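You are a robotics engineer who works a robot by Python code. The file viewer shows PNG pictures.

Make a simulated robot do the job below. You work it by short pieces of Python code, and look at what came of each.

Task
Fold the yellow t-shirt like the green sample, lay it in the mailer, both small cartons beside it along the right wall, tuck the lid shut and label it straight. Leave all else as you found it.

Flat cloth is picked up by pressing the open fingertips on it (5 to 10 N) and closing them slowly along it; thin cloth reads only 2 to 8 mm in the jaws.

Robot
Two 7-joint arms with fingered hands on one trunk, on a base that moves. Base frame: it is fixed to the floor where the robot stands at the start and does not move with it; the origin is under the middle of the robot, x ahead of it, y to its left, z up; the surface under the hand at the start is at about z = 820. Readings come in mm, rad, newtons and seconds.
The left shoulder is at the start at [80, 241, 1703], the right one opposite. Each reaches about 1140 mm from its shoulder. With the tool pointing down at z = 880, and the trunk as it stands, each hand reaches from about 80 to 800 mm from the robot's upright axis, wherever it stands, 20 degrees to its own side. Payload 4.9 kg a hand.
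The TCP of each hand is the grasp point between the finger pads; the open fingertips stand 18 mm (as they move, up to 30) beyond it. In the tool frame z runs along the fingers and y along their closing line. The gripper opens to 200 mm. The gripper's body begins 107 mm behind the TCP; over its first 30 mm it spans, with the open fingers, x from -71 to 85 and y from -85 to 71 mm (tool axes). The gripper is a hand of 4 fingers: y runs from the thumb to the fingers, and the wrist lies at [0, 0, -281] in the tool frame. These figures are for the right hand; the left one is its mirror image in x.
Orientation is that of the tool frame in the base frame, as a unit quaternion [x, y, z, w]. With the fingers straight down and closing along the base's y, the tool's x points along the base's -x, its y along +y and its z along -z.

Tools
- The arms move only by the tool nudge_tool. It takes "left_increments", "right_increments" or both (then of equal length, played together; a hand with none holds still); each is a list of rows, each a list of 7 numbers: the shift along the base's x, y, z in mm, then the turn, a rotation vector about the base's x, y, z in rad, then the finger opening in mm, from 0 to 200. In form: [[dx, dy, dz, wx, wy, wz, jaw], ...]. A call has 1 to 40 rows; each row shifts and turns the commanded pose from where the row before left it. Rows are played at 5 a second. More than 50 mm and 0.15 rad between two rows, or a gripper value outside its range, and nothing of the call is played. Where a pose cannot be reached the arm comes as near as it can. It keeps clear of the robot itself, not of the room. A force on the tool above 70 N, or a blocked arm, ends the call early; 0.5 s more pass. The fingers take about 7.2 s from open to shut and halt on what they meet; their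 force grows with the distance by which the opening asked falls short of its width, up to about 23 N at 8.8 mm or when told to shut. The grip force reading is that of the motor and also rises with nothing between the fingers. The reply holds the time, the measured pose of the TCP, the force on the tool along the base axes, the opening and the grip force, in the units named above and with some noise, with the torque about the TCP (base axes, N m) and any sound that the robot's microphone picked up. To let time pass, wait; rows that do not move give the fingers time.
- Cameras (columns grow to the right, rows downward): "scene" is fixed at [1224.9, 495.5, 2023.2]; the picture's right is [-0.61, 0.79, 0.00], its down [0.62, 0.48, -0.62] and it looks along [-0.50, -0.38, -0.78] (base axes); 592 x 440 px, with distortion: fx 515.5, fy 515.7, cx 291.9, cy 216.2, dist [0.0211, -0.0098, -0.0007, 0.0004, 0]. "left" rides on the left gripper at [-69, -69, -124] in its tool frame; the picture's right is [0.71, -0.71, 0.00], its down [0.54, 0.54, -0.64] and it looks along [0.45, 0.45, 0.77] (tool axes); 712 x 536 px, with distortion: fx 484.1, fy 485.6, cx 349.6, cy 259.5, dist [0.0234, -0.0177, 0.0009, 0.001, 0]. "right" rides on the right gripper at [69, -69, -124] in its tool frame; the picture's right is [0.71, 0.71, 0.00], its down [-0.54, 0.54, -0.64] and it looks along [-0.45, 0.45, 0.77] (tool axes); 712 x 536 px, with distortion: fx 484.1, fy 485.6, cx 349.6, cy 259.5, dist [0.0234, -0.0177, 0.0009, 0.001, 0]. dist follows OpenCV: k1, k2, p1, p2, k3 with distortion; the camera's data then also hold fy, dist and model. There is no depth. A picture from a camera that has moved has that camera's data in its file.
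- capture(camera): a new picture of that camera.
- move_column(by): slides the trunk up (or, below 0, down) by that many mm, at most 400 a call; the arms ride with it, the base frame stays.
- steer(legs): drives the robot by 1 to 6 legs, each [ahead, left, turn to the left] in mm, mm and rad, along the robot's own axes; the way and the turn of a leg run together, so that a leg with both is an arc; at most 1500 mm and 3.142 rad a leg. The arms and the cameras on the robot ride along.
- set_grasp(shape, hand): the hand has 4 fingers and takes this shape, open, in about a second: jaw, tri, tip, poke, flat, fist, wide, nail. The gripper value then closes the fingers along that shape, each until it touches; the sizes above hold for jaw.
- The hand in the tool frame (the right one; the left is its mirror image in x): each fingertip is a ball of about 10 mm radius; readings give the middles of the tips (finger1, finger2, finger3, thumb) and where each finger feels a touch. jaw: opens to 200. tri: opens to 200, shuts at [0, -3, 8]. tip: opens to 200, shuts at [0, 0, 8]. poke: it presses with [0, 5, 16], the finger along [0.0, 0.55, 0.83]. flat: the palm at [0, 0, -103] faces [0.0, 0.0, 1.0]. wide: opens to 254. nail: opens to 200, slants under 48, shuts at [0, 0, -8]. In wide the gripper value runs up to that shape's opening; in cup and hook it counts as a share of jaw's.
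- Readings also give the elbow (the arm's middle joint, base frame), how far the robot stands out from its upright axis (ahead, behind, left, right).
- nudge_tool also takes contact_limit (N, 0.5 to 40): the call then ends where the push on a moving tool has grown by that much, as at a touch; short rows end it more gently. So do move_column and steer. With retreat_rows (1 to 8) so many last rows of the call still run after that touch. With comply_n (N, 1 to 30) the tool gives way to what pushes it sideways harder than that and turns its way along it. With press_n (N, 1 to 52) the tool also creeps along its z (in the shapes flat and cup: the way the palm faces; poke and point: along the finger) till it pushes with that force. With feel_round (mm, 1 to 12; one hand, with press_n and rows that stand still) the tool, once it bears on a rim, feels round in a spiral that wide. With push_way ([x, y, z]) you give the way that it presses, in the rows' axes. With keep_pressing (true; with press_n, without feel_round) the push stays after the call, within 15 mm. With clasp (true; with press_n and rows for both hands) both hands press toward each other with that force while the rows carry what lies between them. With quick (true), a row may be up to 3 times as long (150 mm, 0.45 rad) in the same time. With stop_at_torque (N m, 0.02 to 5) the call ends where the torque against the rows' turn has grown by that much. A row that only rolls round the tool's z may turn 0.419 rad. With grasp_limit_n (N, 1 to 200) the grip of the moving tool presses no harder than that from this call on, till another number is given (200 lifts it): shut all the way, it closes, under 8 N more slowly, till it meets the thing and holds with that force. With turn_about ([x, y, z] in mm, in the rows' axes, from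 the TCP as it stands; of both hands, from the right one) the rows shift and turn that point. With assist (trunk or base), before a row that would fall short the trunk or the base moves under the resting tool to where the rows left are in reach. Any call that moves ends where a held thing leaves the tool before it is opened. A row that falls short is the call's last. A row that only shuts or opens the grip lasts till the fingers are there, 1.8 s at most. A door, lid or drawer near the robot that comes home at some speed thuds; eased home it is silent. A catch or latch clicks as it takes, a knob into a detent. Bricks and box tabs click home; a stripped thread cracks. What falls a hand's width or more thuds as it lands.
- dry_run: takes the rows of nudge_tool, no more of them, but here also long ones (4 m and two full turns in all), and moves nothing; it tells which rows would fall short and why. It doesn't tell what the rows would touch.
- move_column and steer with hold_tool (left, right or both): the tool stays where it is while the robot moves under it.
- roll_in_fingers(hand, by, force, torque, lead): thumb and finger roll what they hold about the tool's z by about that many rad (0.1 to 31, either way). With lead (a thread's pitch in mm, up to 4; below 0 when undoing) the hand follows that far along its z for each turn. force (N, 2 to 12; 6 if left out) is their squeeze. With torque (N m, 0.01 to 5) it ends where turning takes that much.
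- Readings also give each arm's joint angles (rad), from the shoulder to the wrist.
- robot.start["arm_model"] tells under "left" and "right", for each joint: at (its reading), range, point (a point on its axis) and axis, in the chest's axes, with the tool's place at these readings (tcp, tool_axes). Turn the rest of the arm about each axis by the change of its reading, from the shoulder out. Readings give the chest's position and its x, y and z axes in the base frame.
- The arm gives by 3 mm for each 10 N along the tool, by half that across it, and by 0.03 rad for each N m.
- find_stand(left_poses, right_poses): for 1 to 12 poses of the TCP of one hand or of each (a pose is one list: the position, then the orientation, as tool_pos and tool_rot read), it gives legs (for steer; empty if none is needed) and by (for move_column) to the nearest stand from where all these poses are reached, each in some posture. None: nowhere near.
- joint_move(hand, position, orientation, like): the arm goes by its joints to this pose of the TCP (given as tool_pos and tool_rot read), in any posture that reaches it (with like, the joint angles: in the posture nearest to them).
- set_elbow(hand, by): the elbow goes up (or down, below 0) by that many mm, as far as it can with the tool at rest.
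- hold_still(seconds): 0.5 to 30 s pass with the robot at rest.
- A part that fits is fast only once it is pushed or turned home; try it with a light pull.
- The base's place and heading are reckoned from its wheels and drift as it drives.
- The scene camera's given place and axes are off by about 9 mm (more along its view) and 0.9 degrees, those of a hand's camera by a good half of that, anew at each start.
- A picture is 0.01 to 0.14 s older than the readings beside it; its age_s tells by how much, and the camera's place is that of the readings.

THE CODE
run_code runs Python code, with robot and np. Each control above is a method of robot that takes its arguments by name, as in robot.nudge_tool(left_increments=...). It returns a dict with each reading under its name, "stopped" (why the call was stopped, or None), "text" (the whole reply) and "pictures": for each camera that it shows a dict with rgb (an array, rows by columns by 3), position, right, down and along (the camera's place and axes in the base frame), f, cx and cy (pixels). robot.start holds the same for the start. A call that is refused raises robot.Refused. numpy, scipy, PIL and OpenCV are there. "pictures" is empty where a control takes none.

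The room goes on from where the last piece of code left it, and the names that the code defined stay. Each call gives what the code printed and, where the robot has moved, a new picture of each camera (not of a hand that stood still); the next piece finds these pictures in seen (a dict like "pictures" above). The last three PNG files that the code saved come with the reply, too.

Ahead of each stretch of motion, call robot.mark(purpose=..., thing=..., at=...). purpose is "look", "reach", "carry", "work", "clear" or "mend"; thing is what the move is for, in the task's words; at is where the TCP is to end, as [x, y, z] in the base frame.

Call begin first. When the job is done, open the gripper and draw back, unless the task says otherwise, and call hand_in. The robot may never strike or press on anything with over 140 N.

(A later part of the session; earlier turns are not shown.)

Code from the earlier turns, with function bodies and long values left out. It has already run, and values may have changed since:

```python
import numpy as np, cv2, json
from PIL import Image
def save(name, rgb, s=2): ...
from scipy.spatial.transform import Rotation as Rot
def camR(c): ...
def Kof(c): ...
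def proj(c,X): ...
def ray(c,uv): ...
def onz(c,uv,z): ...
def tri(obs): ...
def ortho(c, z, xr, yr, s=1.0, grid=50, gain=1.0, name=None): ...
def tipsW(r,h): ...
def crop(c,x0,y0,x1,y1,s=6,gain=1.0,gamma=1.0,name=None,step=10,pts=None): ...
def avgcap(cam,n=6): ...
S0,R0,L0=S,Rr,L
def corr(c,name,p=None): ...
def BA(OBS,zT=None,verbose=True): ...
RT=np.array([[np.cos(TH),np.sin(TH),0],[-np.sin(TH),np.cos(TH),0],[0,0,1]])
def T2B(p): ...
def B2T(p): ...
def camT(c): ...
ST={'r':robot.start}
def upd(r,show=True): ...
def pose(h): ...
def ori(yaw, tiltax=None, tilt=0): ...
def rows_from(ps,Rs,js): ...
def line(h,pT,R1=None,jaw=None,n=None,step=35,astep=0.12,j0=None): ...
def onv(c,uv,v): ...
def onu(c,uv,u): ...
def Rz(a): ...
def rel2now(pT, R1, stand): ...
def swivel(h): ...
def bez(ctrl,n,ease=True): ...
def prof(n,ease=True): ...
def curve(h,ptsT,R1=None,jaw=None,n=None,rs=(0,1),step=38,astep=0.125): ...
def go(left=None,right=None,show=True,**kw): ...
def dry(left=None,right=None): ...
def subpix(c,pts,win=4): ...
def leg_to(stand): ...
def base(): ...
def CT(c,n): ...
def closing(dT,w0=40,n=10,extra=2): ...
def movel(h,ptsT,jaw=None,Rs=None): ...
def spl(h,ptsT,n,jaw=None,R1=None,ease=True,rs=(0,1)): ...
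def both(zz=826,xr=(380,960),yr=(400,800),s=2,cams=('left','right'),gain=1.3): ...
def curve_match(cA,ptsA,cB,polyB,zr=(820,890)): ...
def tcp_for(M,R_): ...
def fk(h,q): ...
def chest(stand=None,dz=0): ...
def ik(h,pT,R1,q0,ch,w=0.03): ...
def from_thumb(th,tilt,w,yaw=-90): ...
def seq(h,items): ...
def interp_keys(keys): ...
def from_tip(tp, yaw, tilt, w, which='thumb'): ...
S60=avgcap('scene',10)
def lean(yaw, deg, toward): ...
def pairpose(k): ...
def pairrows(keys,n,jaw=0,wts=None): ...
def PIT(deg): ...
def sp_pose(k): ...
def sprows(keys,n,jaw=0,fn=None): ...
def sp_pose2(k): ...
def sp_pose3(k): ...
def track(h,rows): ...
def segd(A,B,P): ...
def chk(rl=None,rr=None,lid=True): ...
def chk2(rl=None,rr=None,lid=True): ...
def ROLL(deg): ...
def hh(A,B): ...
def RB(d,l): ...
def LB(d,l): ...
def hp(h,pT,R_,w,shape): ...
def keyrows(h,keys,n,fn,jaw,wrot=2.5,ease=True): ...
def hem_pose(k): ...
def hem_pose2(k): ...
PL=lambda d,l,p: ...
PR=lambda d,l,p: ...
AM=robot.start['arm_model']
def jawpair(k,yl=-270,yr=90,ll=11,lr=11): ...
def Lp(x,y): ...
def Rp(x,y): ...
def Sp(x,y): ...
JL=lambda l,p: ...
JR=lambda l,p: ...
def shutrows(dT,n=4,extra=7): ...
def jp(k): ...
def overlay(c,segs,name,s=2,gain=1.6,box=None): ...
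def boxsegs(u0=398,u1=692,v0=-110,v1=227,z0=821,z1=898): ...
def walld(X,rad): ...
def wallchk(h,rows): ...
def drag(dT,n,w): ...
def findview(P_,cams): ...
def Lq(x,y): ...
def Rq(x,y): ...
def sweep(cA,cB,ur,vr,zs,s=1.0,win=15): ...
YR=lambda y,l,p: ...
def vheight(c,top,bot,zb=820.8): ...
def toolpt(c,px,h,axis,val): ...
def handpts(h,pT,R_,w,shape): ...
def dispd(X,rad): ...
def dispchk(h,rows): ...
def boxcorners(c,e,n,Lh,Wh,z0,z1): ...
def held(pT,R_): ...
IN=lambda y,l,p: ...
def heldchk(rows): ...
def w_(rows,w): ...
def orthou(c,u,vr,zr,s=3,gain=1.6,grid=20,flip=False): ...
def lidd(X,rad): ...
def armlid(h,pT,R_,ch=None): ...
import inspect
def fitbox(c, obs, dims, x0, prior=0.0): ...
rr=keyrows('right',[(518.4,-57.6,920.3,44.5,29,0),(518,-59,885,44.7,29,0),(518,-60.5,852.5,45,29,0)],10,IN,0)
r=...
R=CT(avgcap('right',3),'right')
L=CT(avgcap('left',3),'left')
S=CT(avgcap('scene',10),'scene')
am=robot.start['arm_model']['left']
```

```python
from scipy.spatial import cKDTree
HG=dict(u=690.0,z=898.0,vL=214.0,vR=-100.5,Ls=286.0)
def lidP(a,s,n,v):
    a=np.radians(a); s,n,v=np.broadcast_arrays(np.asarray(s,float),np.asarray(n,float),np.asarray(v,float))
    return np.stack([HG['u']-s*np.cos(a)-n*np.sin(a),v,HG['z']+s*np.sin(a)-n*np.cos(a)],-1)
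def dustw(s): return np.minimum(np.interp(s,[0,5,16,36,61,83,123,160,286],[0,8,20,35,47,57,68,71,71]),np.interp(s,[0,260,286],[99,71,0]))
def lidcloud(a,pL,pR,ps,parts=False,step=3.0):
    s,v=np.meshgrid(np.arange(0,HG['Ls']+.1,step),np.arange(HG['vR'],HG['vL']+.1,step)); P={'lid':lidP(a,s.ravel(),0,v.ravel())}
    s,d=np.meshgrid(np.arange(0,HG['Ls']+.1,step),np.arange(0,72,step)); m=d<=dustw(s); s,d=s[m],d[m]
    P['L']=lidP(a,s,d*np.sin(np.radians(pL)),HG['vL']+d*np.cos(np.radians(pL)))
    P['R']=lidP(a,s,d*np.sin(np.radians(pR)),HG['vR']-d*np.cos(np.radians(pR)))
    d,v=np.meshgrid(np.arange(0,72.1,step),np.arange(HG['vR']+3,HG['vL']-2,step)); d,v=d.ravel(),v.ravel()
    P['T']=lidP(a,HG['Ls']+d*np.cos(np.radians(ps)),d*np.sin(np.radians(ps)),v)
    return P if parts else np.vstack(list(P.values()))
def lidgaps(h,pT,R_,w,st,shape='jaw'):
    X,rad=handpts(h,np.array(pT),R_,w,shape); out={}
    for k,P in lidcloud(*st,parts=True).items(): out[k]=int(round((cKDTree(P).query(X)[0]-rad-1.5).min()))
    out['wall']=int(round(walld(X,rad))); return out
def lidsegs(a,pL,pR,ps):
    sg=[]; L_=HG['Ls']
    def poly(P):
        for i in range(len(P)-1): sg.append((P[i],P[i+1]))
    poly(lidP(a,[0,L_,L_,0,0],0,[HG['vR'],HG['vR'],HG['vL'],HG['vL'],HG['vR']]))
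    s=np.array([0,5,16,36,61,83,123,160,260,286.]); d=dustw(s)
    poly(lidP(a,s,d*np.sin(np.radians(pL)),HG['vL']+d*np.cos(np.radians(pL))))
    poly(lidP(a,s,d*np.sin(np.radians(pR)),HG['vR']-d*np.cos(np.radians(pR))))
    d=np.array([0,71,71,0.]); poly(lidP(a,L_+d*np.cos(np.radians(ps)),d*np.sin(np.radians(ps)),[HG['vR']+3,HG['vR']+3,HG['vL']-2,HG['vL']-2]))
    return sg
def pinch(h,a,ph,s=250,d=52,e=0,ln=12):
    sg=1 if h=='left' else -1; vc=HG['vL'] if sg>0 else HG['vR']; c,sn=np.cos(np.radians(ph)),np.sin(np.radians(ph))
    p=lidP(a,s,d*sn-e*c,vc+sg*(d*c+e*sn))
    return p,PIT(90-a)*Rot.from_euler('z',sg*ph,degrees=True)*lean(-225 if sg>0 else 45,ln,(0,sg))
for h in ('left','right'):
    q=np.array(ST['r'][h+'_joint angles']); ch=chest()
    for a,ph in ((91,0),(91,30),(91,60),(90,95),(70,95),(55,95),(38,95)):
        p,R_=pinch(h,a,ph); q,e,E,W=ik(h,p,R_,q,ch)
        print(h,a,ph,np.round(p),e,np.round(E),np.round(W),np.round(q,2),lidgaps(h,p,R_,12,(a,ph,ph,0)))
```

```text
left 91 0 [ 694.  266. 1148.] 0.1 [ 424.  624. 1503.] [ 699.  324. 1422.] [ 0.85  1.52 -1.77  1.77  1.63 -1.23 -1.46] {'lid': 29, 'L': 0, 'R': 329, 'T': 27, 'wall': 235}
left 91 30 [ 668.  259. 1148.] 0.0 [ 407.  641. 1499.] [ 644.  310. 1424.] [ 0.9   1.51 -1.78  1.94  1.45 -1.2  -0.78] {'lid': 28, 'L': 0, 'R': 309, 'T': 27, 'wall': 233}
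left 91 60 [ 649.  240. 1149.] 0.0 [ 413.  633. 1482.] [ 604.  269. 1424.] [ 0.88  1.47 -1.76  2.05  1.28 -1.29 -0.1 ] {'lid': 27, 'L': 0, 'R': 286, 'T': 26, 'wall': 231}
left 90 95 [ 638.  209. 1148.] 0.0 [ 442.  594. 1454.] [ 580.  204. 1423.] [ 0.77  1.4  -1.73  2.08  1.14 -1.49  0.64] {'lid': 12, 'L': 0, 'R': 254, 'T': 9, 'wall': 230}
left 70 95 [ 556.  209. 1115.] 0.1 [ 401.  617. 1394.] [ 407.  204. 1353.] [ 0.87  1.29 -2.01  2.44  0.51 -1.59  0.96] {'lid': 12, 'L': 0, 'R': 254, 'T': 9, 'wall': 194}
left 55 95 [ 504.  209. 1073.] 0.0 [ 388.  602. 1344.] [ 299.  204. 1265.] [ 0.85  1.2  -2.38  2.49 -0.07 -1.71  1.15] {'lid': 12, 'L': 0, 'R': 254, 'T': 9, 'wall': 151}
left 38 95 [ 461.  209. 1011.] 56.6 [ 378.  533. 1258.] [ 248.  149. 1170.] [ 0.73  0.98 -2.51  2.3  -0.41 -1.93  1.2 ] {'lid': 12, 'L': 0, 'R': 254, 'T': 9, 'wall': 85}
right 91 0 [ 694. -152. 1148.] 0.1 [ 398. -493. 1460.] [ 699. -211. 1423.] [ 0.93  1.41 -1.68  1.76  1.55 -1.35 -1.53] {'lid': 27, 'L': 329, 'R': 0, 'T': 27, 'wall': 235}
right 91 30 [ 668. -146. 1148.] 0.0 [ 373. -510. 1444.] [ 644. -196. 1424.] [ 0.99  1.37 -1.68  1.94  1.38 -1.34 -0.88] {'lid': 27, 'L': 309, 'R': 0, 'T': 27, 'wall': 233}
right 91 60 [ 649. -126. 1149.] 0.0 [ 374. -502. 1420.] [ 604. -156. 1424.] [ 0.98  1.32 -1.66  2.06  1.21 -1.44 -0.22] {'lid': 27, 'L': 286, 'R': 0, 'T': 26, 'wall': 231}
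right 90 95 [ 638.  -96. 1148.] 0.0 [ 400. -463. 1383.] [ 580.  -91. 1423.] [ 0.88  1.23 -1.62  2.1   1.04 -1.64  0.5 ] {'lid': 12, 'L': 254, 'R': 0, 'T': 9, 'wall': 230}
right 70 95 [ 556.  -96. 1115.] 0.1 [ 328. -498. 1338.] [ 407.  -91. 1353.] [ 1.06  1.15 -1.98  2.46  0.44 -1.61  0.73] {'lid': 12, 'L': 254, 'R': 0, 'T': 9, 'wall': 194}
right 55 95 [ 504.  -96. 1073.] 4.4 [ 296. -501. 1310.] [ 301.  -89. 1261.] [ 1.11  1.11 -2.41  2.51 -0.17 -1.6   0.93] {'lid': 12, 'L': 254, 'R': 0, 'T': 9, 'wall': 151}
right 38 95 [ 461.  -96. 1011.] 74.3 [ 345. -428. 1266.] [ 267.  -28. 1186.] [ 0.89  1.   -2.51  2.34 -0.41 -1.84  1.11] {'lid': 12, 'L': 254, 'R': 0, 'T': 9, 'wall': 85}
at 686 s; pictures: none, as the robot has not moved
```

```python
def cage(a,w=128,tilt=30,s=292,vlow=207):
    # left hand from the side; corner cage
    D=(w+20)*0.7071; t=np.radians(tilt)
    R_=PIT(-a)*lean(-225,90-tilt,(0,1))
    # centre of the tips: lower pair at n=81,v=vlow
    n=81-D/2*np.cos(t); v=vlow-D/2*np.sin(t)
    c=lidP(a,s,n,v); return c-8*(R_.apply([0,0,1.])@RT),R_
def tipsT(h,p,R_,w):
    r=w/2+10; return p+R_.apply(np.array([[r,0,8],[0,r,8],[-r,0,8],[0,-r,8]]))@RT
def tuck(a,ps,pit,w=120,d=50,v=10,yaw=45,e=0):
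    D=(w+20)*0.7071; c,sn=np.cos(np.radians(ps)),np.sin(np.radians(ps)); o=11.5+e
    near=lidP(a,HG['Ls']+d*c+o*sn,d*sn-o*c,v); R_=PIT(pit)*ori(yaw)
    ex=np.array([np.cos(np.radians(pit)),0,np.sin(np.radians(pit))])
    return near+D/2*ex-8*(R_.apply([0,0,1.])@RT),R_
seqL=[pinch('left',a,ph) for a,ph in ((91,0),(91,45),(90,95),(70,95),(55,95),(45,95),(38,95))]
pa,Ra_=seqL[-1]; pb,Rb_=cage(38)
seqL+=[((pa+pb)/2+[0,40,0],Rot.from_rotvec((Rb_*Ra_.inv()).as_rotvec()/2)*Ra_),cage(38),cage(25)]
seqR=[pinch('right',a,ph) for a,ph in ((91,0),(91,45),(90,95),(70,95),(55,95),(45,95),(38,95))]
pa,Ra_=seqR[-1]; pb,Rb_=tuck(38,0,0,yaw=-45)
seqR+=[((pa+pb)/2+[0,-90,0],Rot.from_rotvec((Rb_*Ra_.inv()).as_rotvec()/2)*Ra_),tuck(38,0,0,yaw=-45),tuck(38,105,0,yaw=-45),tuck(12,105,26,yaw=-45),(np.array([460,10,917.]),ori(-45))]
def evalstand(st,dz,show=False):
    ch=chest(st,dz); out=[]
    for h,sq in (('left',seqL),('right',seqR)):
        q=np.array(ST['r'][h+'_joint angles']); lo,hi=np.array(AM[h]['range']).T; me=0; mm=9
        for p,R_ in sq:
            q,e,E,W=ik(h,p,R_,q,ch); me=max(me,e); mm=min(mm,np.minimum(q-lo,hi-q).min())
            if show: print(h,np.round(p),e,np.round(E),np.round(W),np.round(q,2))
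        out+=[me,round(mm,2)]
    return out
for u in (18,-60,-120,-180):
    for dz in (-80,0,80,140): print(u,dz,evalstand((u,60,0),dz))
print(np.round(onz(S,(575,273),0)))
print(np.round(tipsT('left',*cage(38),128)), lidgaps('left',*cage(38),128,(38,92,92,0)))
```

```text
18 -80 [52.1, np.float64(0.06), 68.3, np.float64(0.06)]
18 0 [63.1, np.float64(0.06), 68.3, np.float64(0.06)]
18 80 [83.3, np.float64(0.06), 88.6, np.float64(0.06)]
18 140 [93.1, np.float64(0.06), 98.7, np.float64(0.06)]
-60 -80 [0.1, np.float64(0.06), 8.2, np.float64(0.06)]
-60 0 [18.6, np.float64(0.06), 22.4, np.float64(0.06)]
-60 80 [37.6, np.float64(0.06), 41.7, np.float64(0.06)]
-60 140 [46.7, np.float64(0.06), 51.0, np.float64(0.06)]
-120 -80 [0.1, np.float64(0.18), 0.1, np.float64(0.18)]
-120 0 [0.1, np.float64(0.11), 0.1, np.float64(0.12)]
-120 80 [0.1, np.float64(0.07), 0.1, np.float64(0.07)]
-120 140 [1.7, np.float64(0.06), 5.1, np.float64(0.06)]
-180 -80 [0.2, np.float64(0.3), 0.1, np.float64(0.3)]
-180 0 [0.2, np.float64(0.24), 0.1, np.float64(0.25)]
-180 80 [0.2, np.float64(0.2), 0.2, np.float64(0.2)]
-180 140 [0.3, np.float64(0.19), 0.2, np.float64(0.19)]
[[-757.  528.   -0.]]
[[ 507.  155. 1053.]
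 [ 425.  155. 1118.]
 [ 369.  207. 1046.]
 [ 451.  207.  982.]] {'lid': -2, 'L': 1, 'R': 244, 'T': -2, 'wall': 72}
at 686 s; pictures: none, as the robot has not moved
```

```python
print(evalstand((-150,62,0),0,True))
Image.fromarray(ortho(S,0,(-1100,400),(-1100,800),s=0.5,grid=100,gain=1.8)).save('a.png')
Image.fromarray(ortho(CT(S0,'scene') if False else S60,0,(-1100,400),(-1100,800),s=0.5,grid=100,gain=1.8)).save('b.png')
print(base())
```

```text
left [ 694.  266. 1148.] 0.1 [ 330.  504. 1479.] [ 699.  324. 1422.] [ 0.55  1.46 -1.66  1.1   1.7  -1.35 -1.83]
left [ 658.  251. 1149.] 0.1 [ 303.  551. 1481.] [ 621.  292. 1424.] [ 0.68  1.46 -1.69  1.45  1.49 -1.25 -0.79]
left [ 638.  209. 1148.] 0.1 [ 318.  523. 1470.] [ 580.  204. 1423.] [ 0.6   1.44 -1.67  1.57  1.25 -1.37  0.31]
left [ 556.  209. 1115.] 0.1 [ 256.  587. 1405.] [ 407.  204. 1353.] [ 0.81  1.3  -1.82  2.04  0.66 -1.36  0.68]
left [ 504.  209. 1073.] 0.0 [ 209.  602. 1344.] [ 299.  204. 1265.] [ 0.91  1.18 -2.07  2.19  0.13 -1.39  0.88]
left [ 477.  209. 1038.] 0.0 [ 183.  599. 1307.] [ 241.  204. 1191.] [ 0.94  1.1  -2.27  2.17 -0.24 -1.41  1.01]
left [ 461.  209. 1011.] 0.0 [ 169.  590. 1282.] [ 209.  204. 1134.] [ 0.95  1.04 -2.39  2.11 -0.48 -1.43  1.11]
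left [ 451.  239. 1032.] 0.1 [ 116.  700. 1430.] [ 316.  430. 1186.] [ 1.2   1.4  -2.33  2.   -0.47 -0.07  1.17]
left [ 440.  188. 1053.] 0.1 [ 241.  605. 1409.] [ 527.  431. 1164.] [ 0.85  1.34 -2.17  1.39 -0.33  1.08  1.01]
left [412. 188. 993.] 0.0 [ 206.  622. 1375.] [ 471.  431. 1120.] [ 0.93  1.26 -2.21  1.47 -0.45  0.91  0.82]
right [ 694. -152. 1148.] 0.1 [ 324. -383. 1465.] [ 699. -211. 1423.] [ 0.58  1.42 -1.59  1.1   1.63 -1.39 -1.85]
right [ 658. -137. 1149.] 0.1 [ 293. -430. 1454.] [ 621. -178. 1424.] [ 0.71  1.39 -1.6   1.45  1.41 -1.32 -0.82]
right [ 638.  -96. 1148.] 0.1 [ 306. -402. 1432.] [ 580.  -91. 1423.] [ 0.64  1.34 -1.57  1.58  1.16 -1.46  0.26]
right [ 556.  -96. 1115.] 0.0 [ 230. -466. 1365.] [ 407.  -91. 1353.] [ 0.87  1.2  -1.76  2.05  0.62 -1.42  0.56]
right [ 504.  -96. 1073.] 0.0 [ 171. -483. 1311.] [ 299.  -91. 1265.] [ 1.    1.09 -2.04  2.2   0.1  -1.38  0.75]
right [ 477.  -96. 1038.] 0.0 [ 138. -483. 1280.] [ 241.  -91. 1191.] [ 1.06  1.02 -2.25  2.18 -0.28 -1.35  0.89]
right [ 461.  -96. 1011.] 0.0 [ 121. -476. 1260.] [ 209.  -91. 1134.] [ 1.09  0.98 -2.38  2.12 -0.53 -1.35  1.01]
right [ 471. -133. 1067.] 0.1 [ 180. -516. 1379.] [ 323. -134. 1305.] [ 1.03  1.25 -2.01  2.22  0.49 -1.31  0.67]
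right [ 482.   10. 1122.] 0.1 [ 316. -370. 1408.] [ 482.   10. 1403.] [ 0.56  1.29 -1.62  1.81  1.28 -1.59  0.47]
right [ 484.   10. 1041.] 0.0 [ 306. -362. 1370.] [ 484.   10. 1321.] [ 0.56  1.2  -1.72  1.73  1.18 -1.49  0.43]
right [442.  10. 936.] 0.1 [ 244. -385. 1290.] [ 319.   10. 1188.] [ 0.69  1.03 -2.05  1.95  0.42 -1.36  0.77]
right [460.  10. 917.] 0.0 [ 268. -346. 1290.] [ 460.   10. 1198.] [ 0.57  1.01 -1.8   1.62  0.99 -1.4   0.38]
[0.1, np.float64(0.18), 0.1, np.float64(0.18)]
(array([18.1, 73.1]), 0.03)
at 686 s; pictures: a.png, b.png
```

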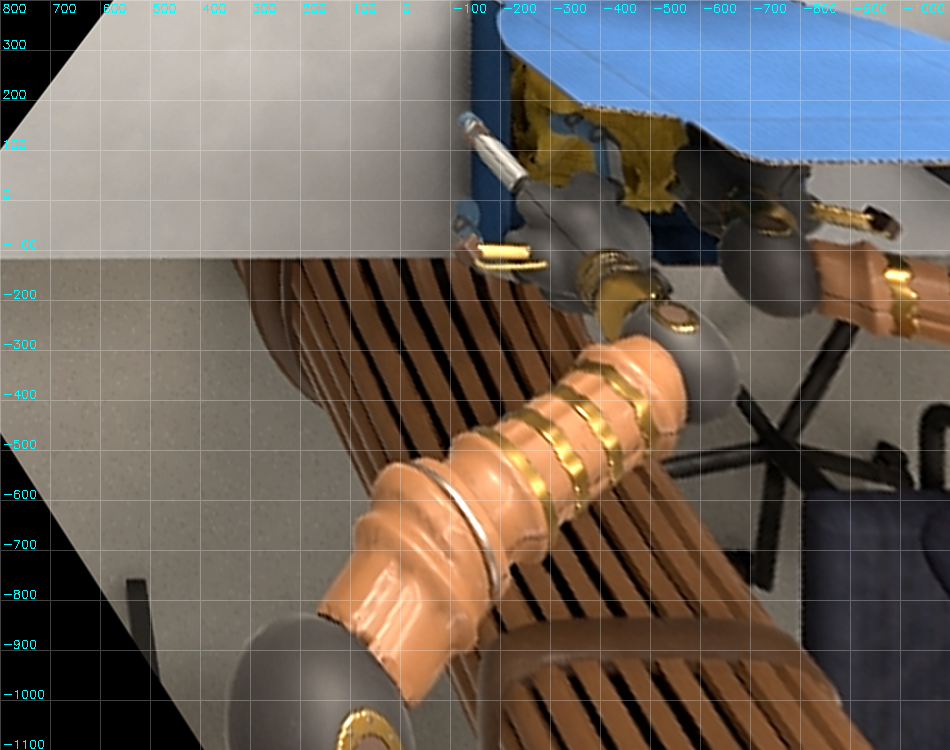

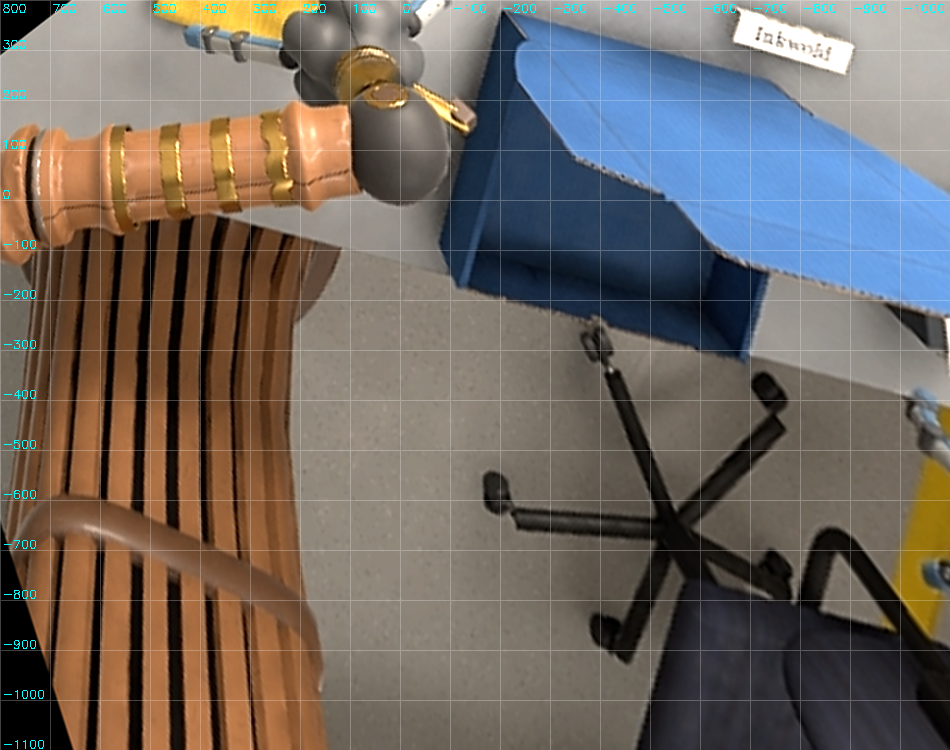

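```python
rr=keyrows('right',[(518.2,-60.6,853.9,45,29,0),(518,-59,885,45,29,0),(519,-60,925,45,26,0),(535,-100,1000,45,12,0),(560,-160,1080,45,-4,0)],16,IN,[59]*8+[50]*8)
rl=keyrows('left',[(530,235.9,950,2,2),(540,255,1010,5,1),(560,280,1080,8,0)],16,JL,[112]*4+list(np.linspace(107,50,12)))
ok=chk2(rl,rr); g=wallchk('right',rr); wallchk('left',rl)
if ok and g>=0:
    r=go(rl,rr)
    R=CT(avgcap('right',4),'right'); L=CT(avgcap('left',4),'left'); R127=R; L127=L
    overlay(R,lidsegs(91,0,0,0)+boxsegs(),'a.png',1.5 if False else 2,1.6); overlay(L,lidsegs(91,0,0,0)+boxsegs(),'b.png',2,1.6)
```

```text
left n 16 elbow v 596 655 end [ 394.  655. 1537.] lid 156 err 0.0 step 10 0.009
right n 16 elbow v -517 -250 end [ 379. -517. 1520.] lid 143 err 0.0 step 19 0.056
hand-hand 49 at 0 hand-lid {'left': 70, 'right': 70} lowest {'left': 933, 'right': 832}
right wall gap 3 at 0 end 167
left wall gap 45 at 0 end 170
t 690.6 stopped None
["left joints allow a turn about the tool's z of: [1.745, -4.538]", "right joints allow a turn about the tool's z of: [4.538, -1.745]", 'stops so far: 2']
left T [ 559.9  279.8 1080.2] F [-1.6  1.  -0.1] w 50.7 gf 0.0 elb [ 390.1  654.9 1540. ]
right T [ 558.9 -160.5 1078.1] F [-0.8  0.7 -2.1] w 49.1 gf 0.0 elb [ 376.9 -519.7 1519. ]
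at 691 s; pictures: scene, right, left, a.png, b.png
```

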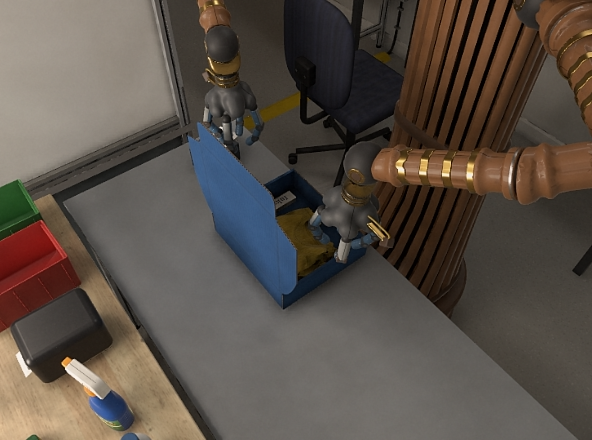

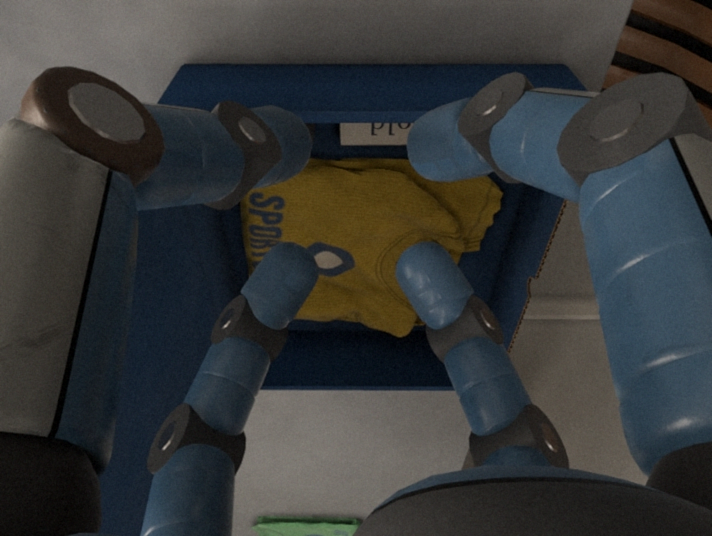

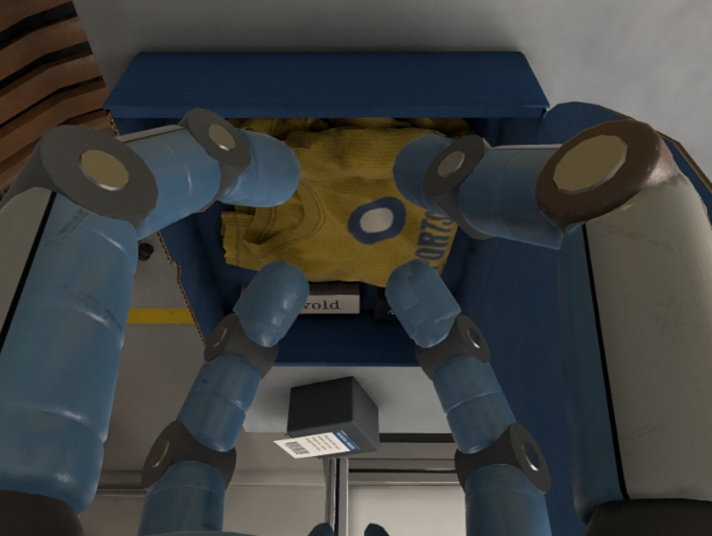

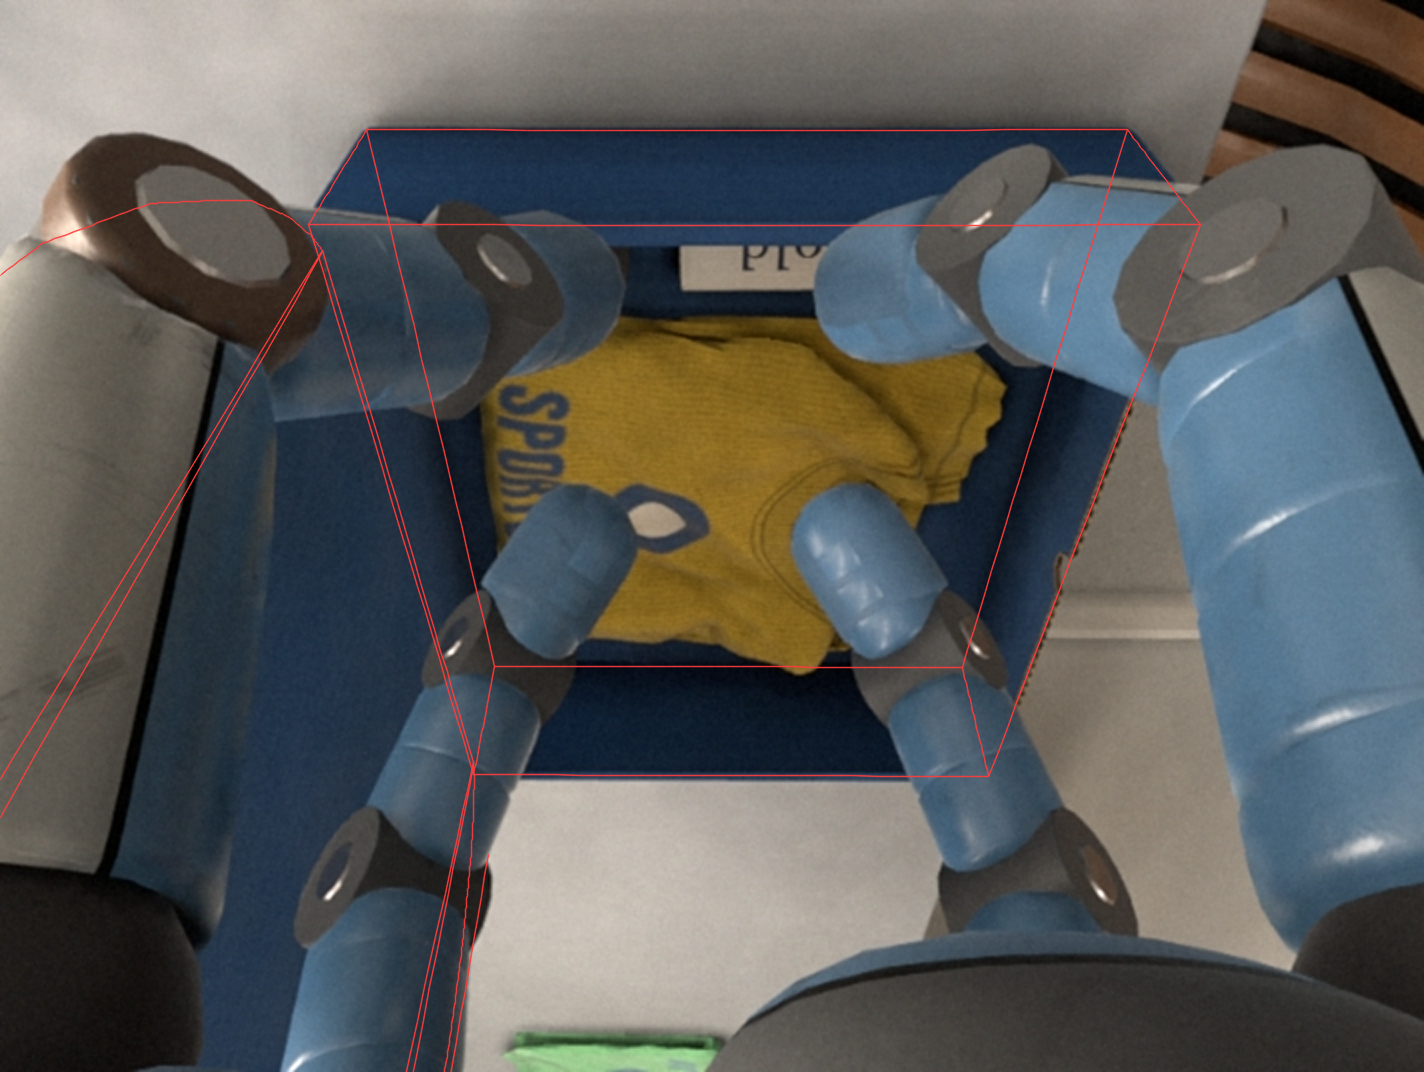

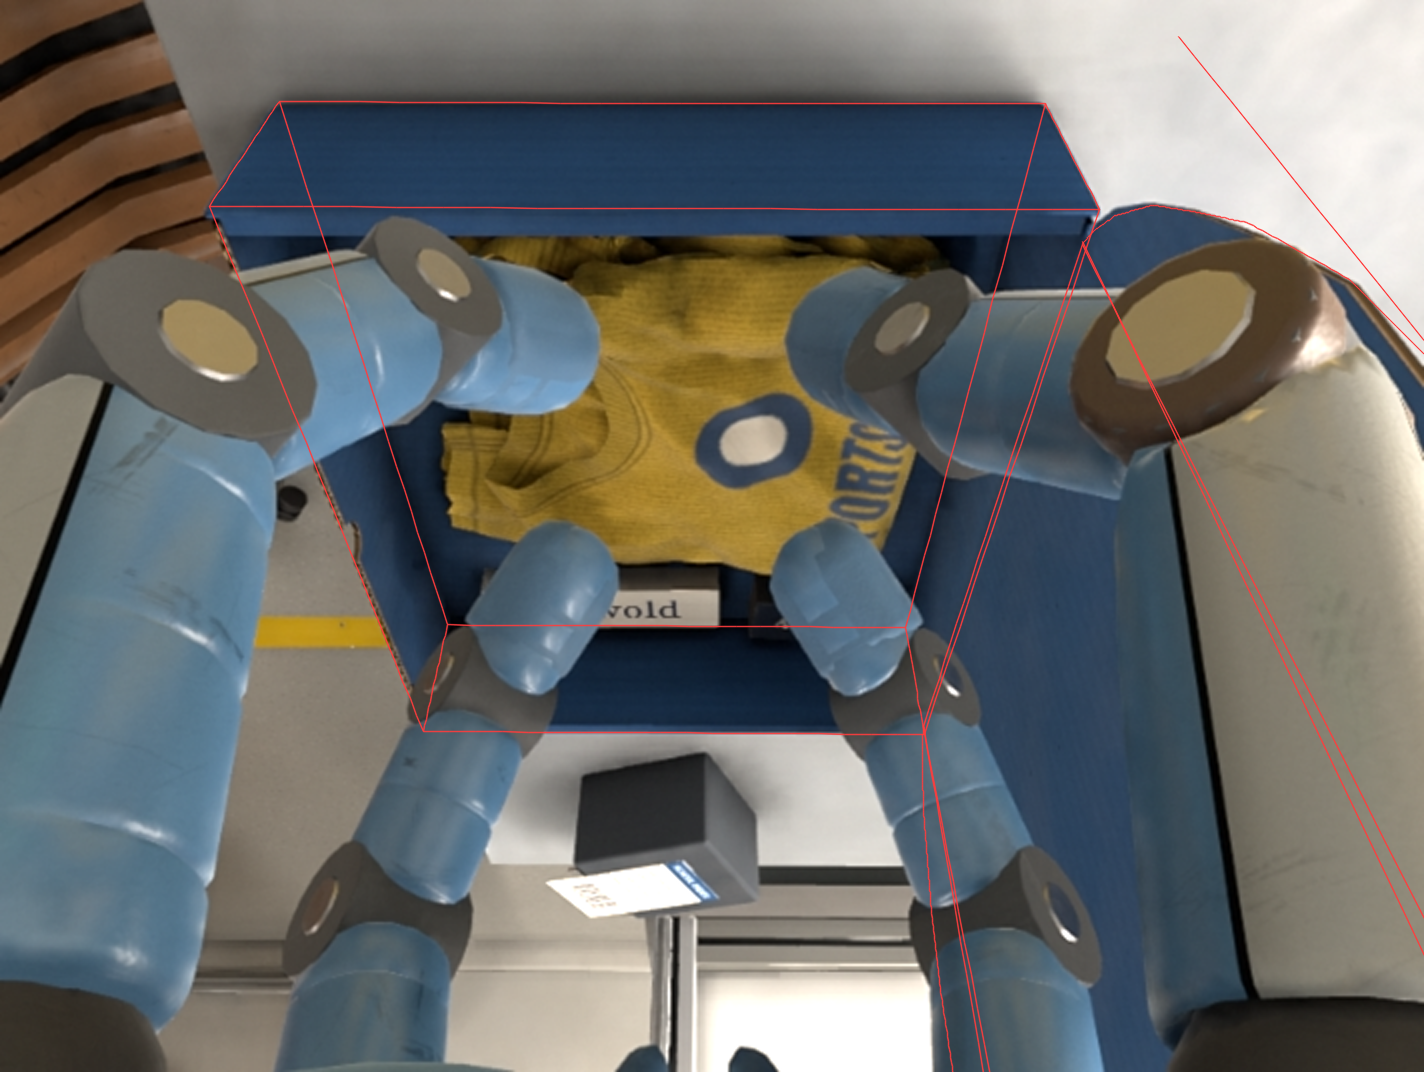

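```python
print(np.round(onz(R,(402,337),862)),np.round(onz(R,(503,193),835)))
leg=leg_to((-150,73,0.03*0)); print(leg)
robot.mark(purpose='reach',thing='side flaps of the mailer lid',at=[float(x) for x in T2B((694,-152,1148))])
r=upd(robot.steer(legs=[[leg[0],0.0,0.0]],hold_tool='both')); print(base(),ST['r']['chest position'])
R=CT(avgcap('right',4),'right'); L=CT(avgcap('left',4),'left'); R128=R; L128=L
overlay(R,lidsegs(91,0,0,0)+boxsegs(),'a.png',2,1.6); overlay(L,lidsegs(91,0,0,0)+boxsegs(),'b.png',2,1.6)
```

```text
[[503. 181. 862.]] [[423.   1. 835.]]
[-168.07298036722665, -0.031235699123735267, -0.0006007660272118187]
t 694.5 stopped None
['stops so far: 2']
left T [ 560.   279.5 1080.6] F [-2.4  0.1 -0.9] w 50.7 gf 0.1 elb [ 282.5  590.1 1518. ]
right T [ 559.2 -159.7 1078.9] F [-1.6  1.2 -2.9] w 49.1 gf 0.1 elb [ 276.9 -452.7 1505. ]
(array([-152.1,   73.5]), -0.02) [-121.1, 104.3, 1534.4]
at 695 s; pictures: scene, a.png, b.png
```

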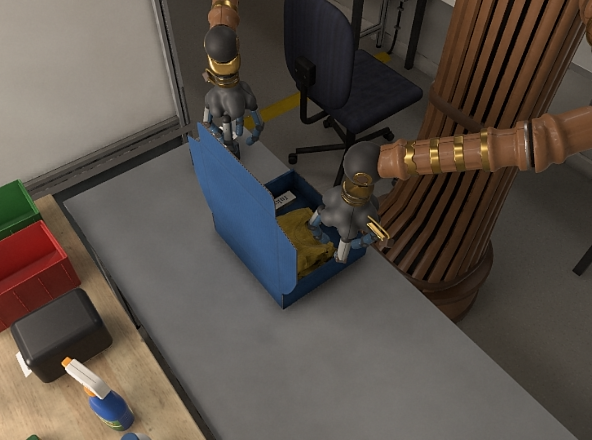

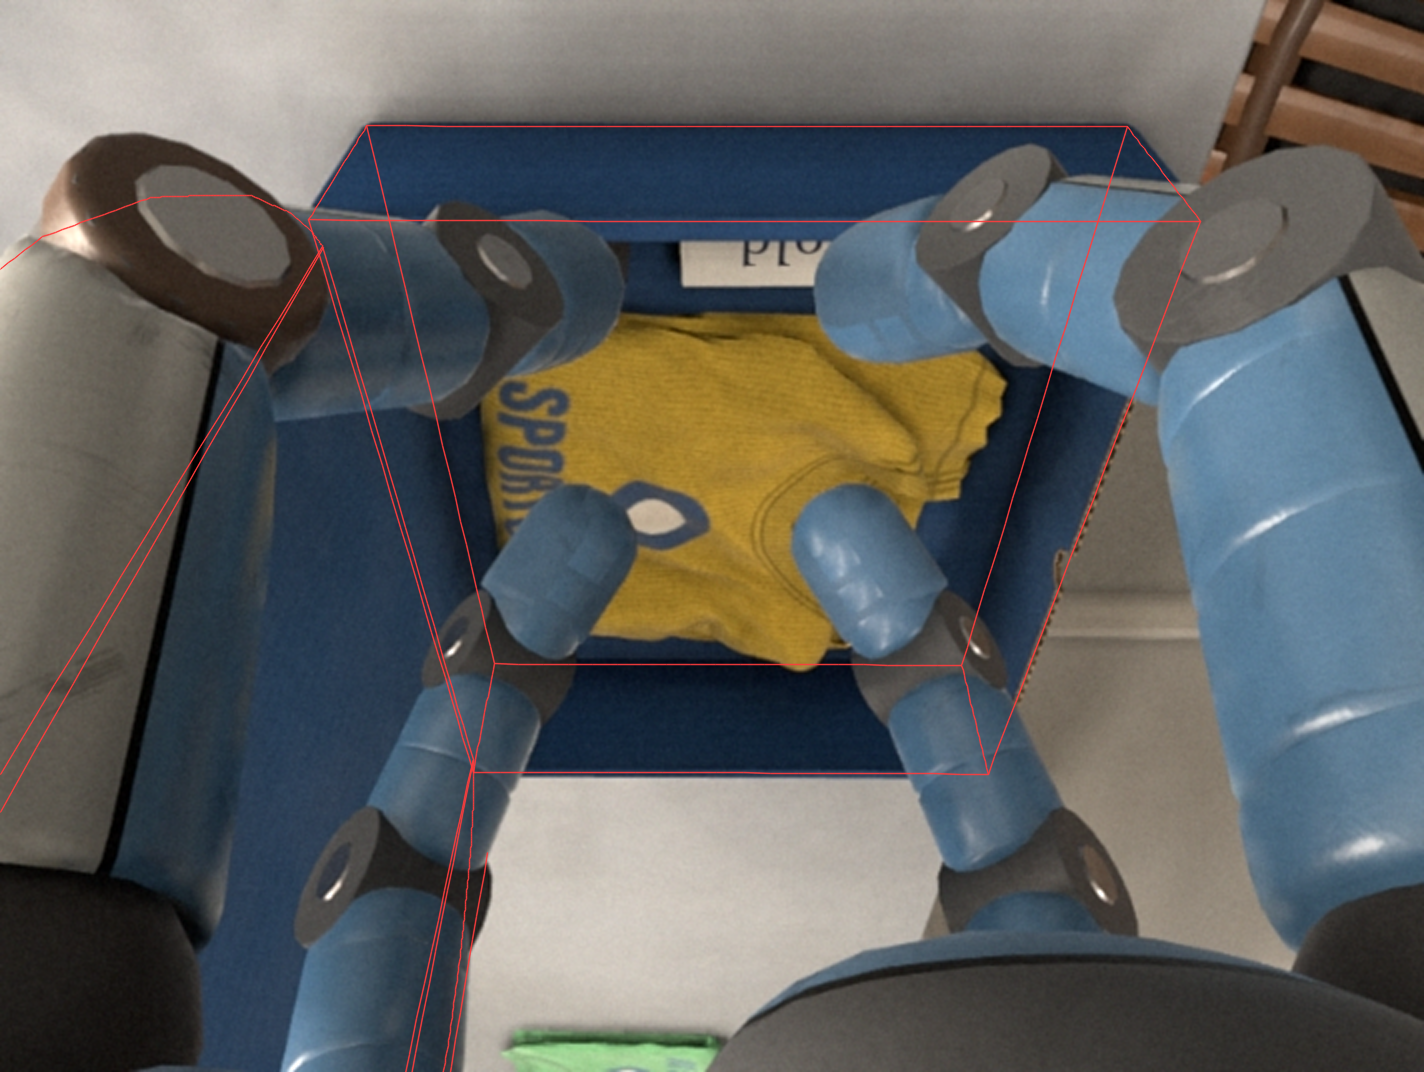

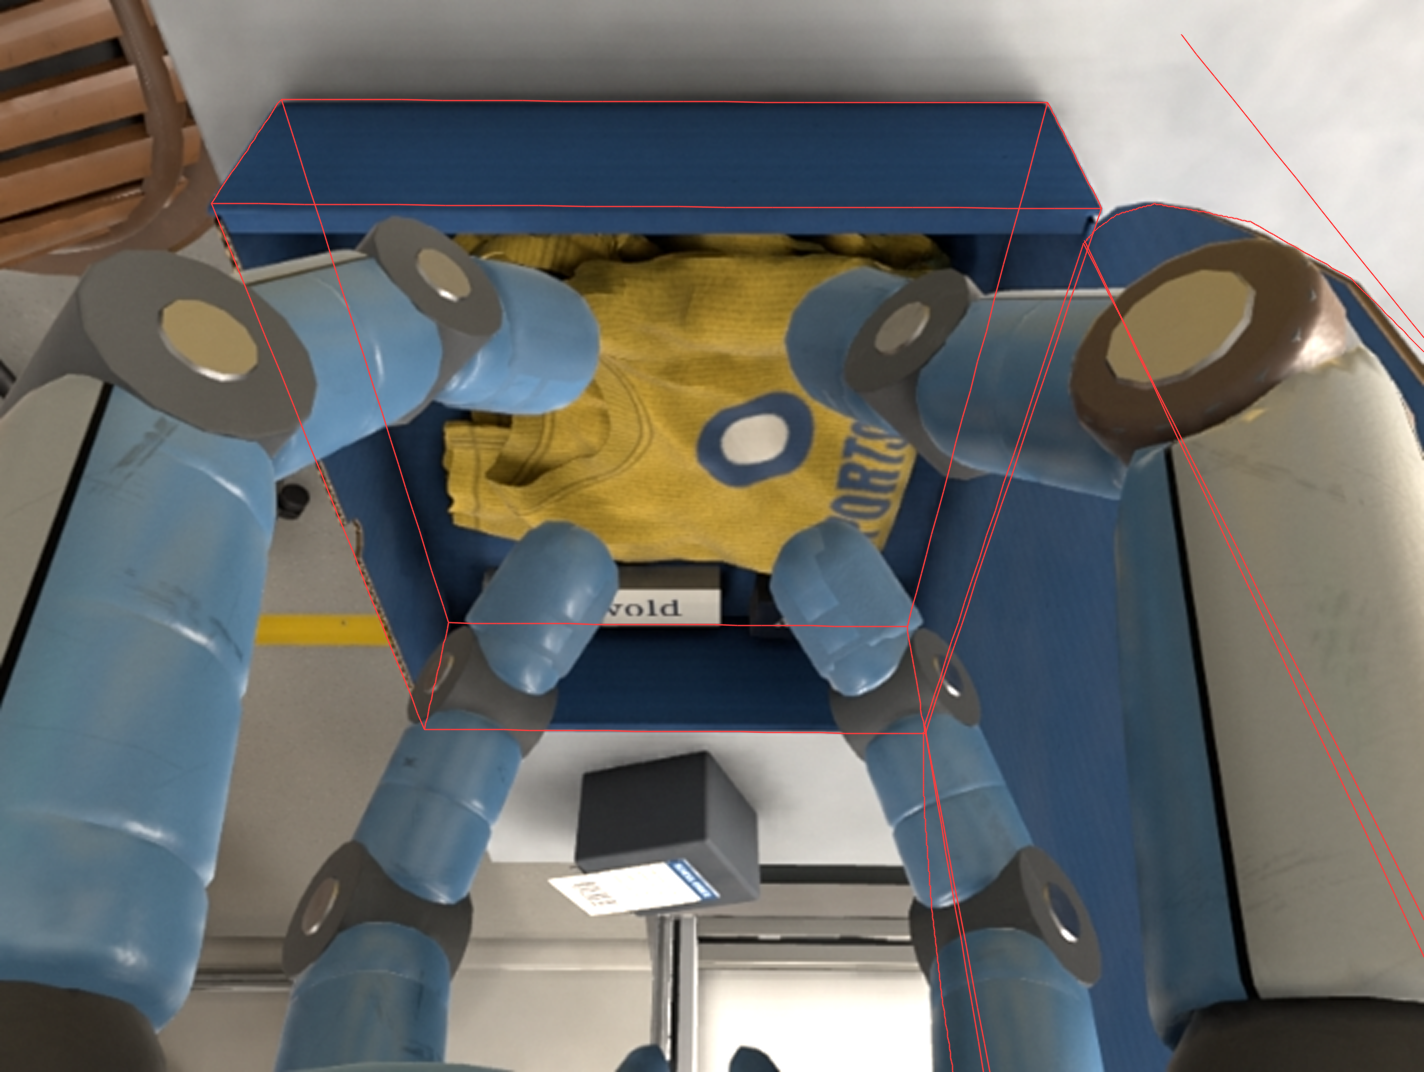

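```python
def rowgaps(h,rows,sts,show=True):
    p,R_=pose(h); out=[]
    for i,x in enumerate(rows):
        p=p+np.array(x[:3]); R_=Rot.from_rotvec(x[3:6])*R_
        out.append(lidgaps(h,B2T(p),R_,x[6],sts[i] if isinstance(sts,list) else sts,ST['r'][h+'_shape']))
    m={k:(min(o[k] for o in out),int(np.argmin([o[k] for o in out]))) for k in out[0]}
    if show: print(h,m)
    return out
rl=keyrows('left',[(560,279.5,1080.6,8,0),(595,290,1150,10,0),(645,296,1190,12,0),(694,292,1192,12,-1)],11,JL,50)
rr=keyrows('right',[(559.2,-159.7,1078.9,45,-4,0),(595,-174,1150,45,-8,0),(645,-182,1190,45,-12,0),(694,-178,1192,45,-12,-1)],11,IN,50)
ok=chk2(rl,rr,lid=False); a=rowgaps('left',rl,(91,0,0,0)); b=rowgaps('right',rr,(91,0,0,0))
if ok and min(min(o.values()) for o in a+b)>6:
    r=go(rl,rr)
    R=CT(avgcap('right',6),'right'); L=CT(avgcap('left',6),'left'); R129=R; L129=L
    overlay(R,lidsegs(91,0,0,0)+boxsegs(),'a.png',2,1.6); overlay(L,lidsegs(91,0,0,0)+boxsegs(),'b.png',2,1.6)
```

```text
left n 11 elbow v 524 592 end [ 328.  524. 1535.] lid 157 err 0.0 step 22 0.014
right n 11 elbow v -459 -395 end [ 320. -395. 1522.] lid 149 err 0.0 step 22 0.028
hand-hand 328 at 0 hand-lid {'left': 19, 'right': 15} lowest {'left': 1068, 'right': 1068}
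left {'lid': (44, 7), 'L': (13, 8), 'R': (334, 0), 'T': (31, 7), 'wall': (180, 0)}
right {'lid': (41, 8), 'L': (325, 0), 'R': (13, 8), 'T': (31, 7), 'wall': (176, 0)}
t 697.3 stopped None
["left joints allow a turn about the tool's z of: [1.047, -5.061]", "right joints allow a turn about the tool's z of: [5.236, -1.047]", 'stops so far: 2']
left T [ 693.7  291.5 1191.9] F [-1.8  0.3  0.4] w 50.7 gf 0.0 elb [ 323.1  530.1 1538. ]
right T [ 693.5 -178.2 1192.1] F [ 1.8  0.  -1.9] w 49.1 gf 0.0 elb [ 313.1 -403.6 1523. ]
at 697 s; pictures: scene, right, left, a.png, b.png
```

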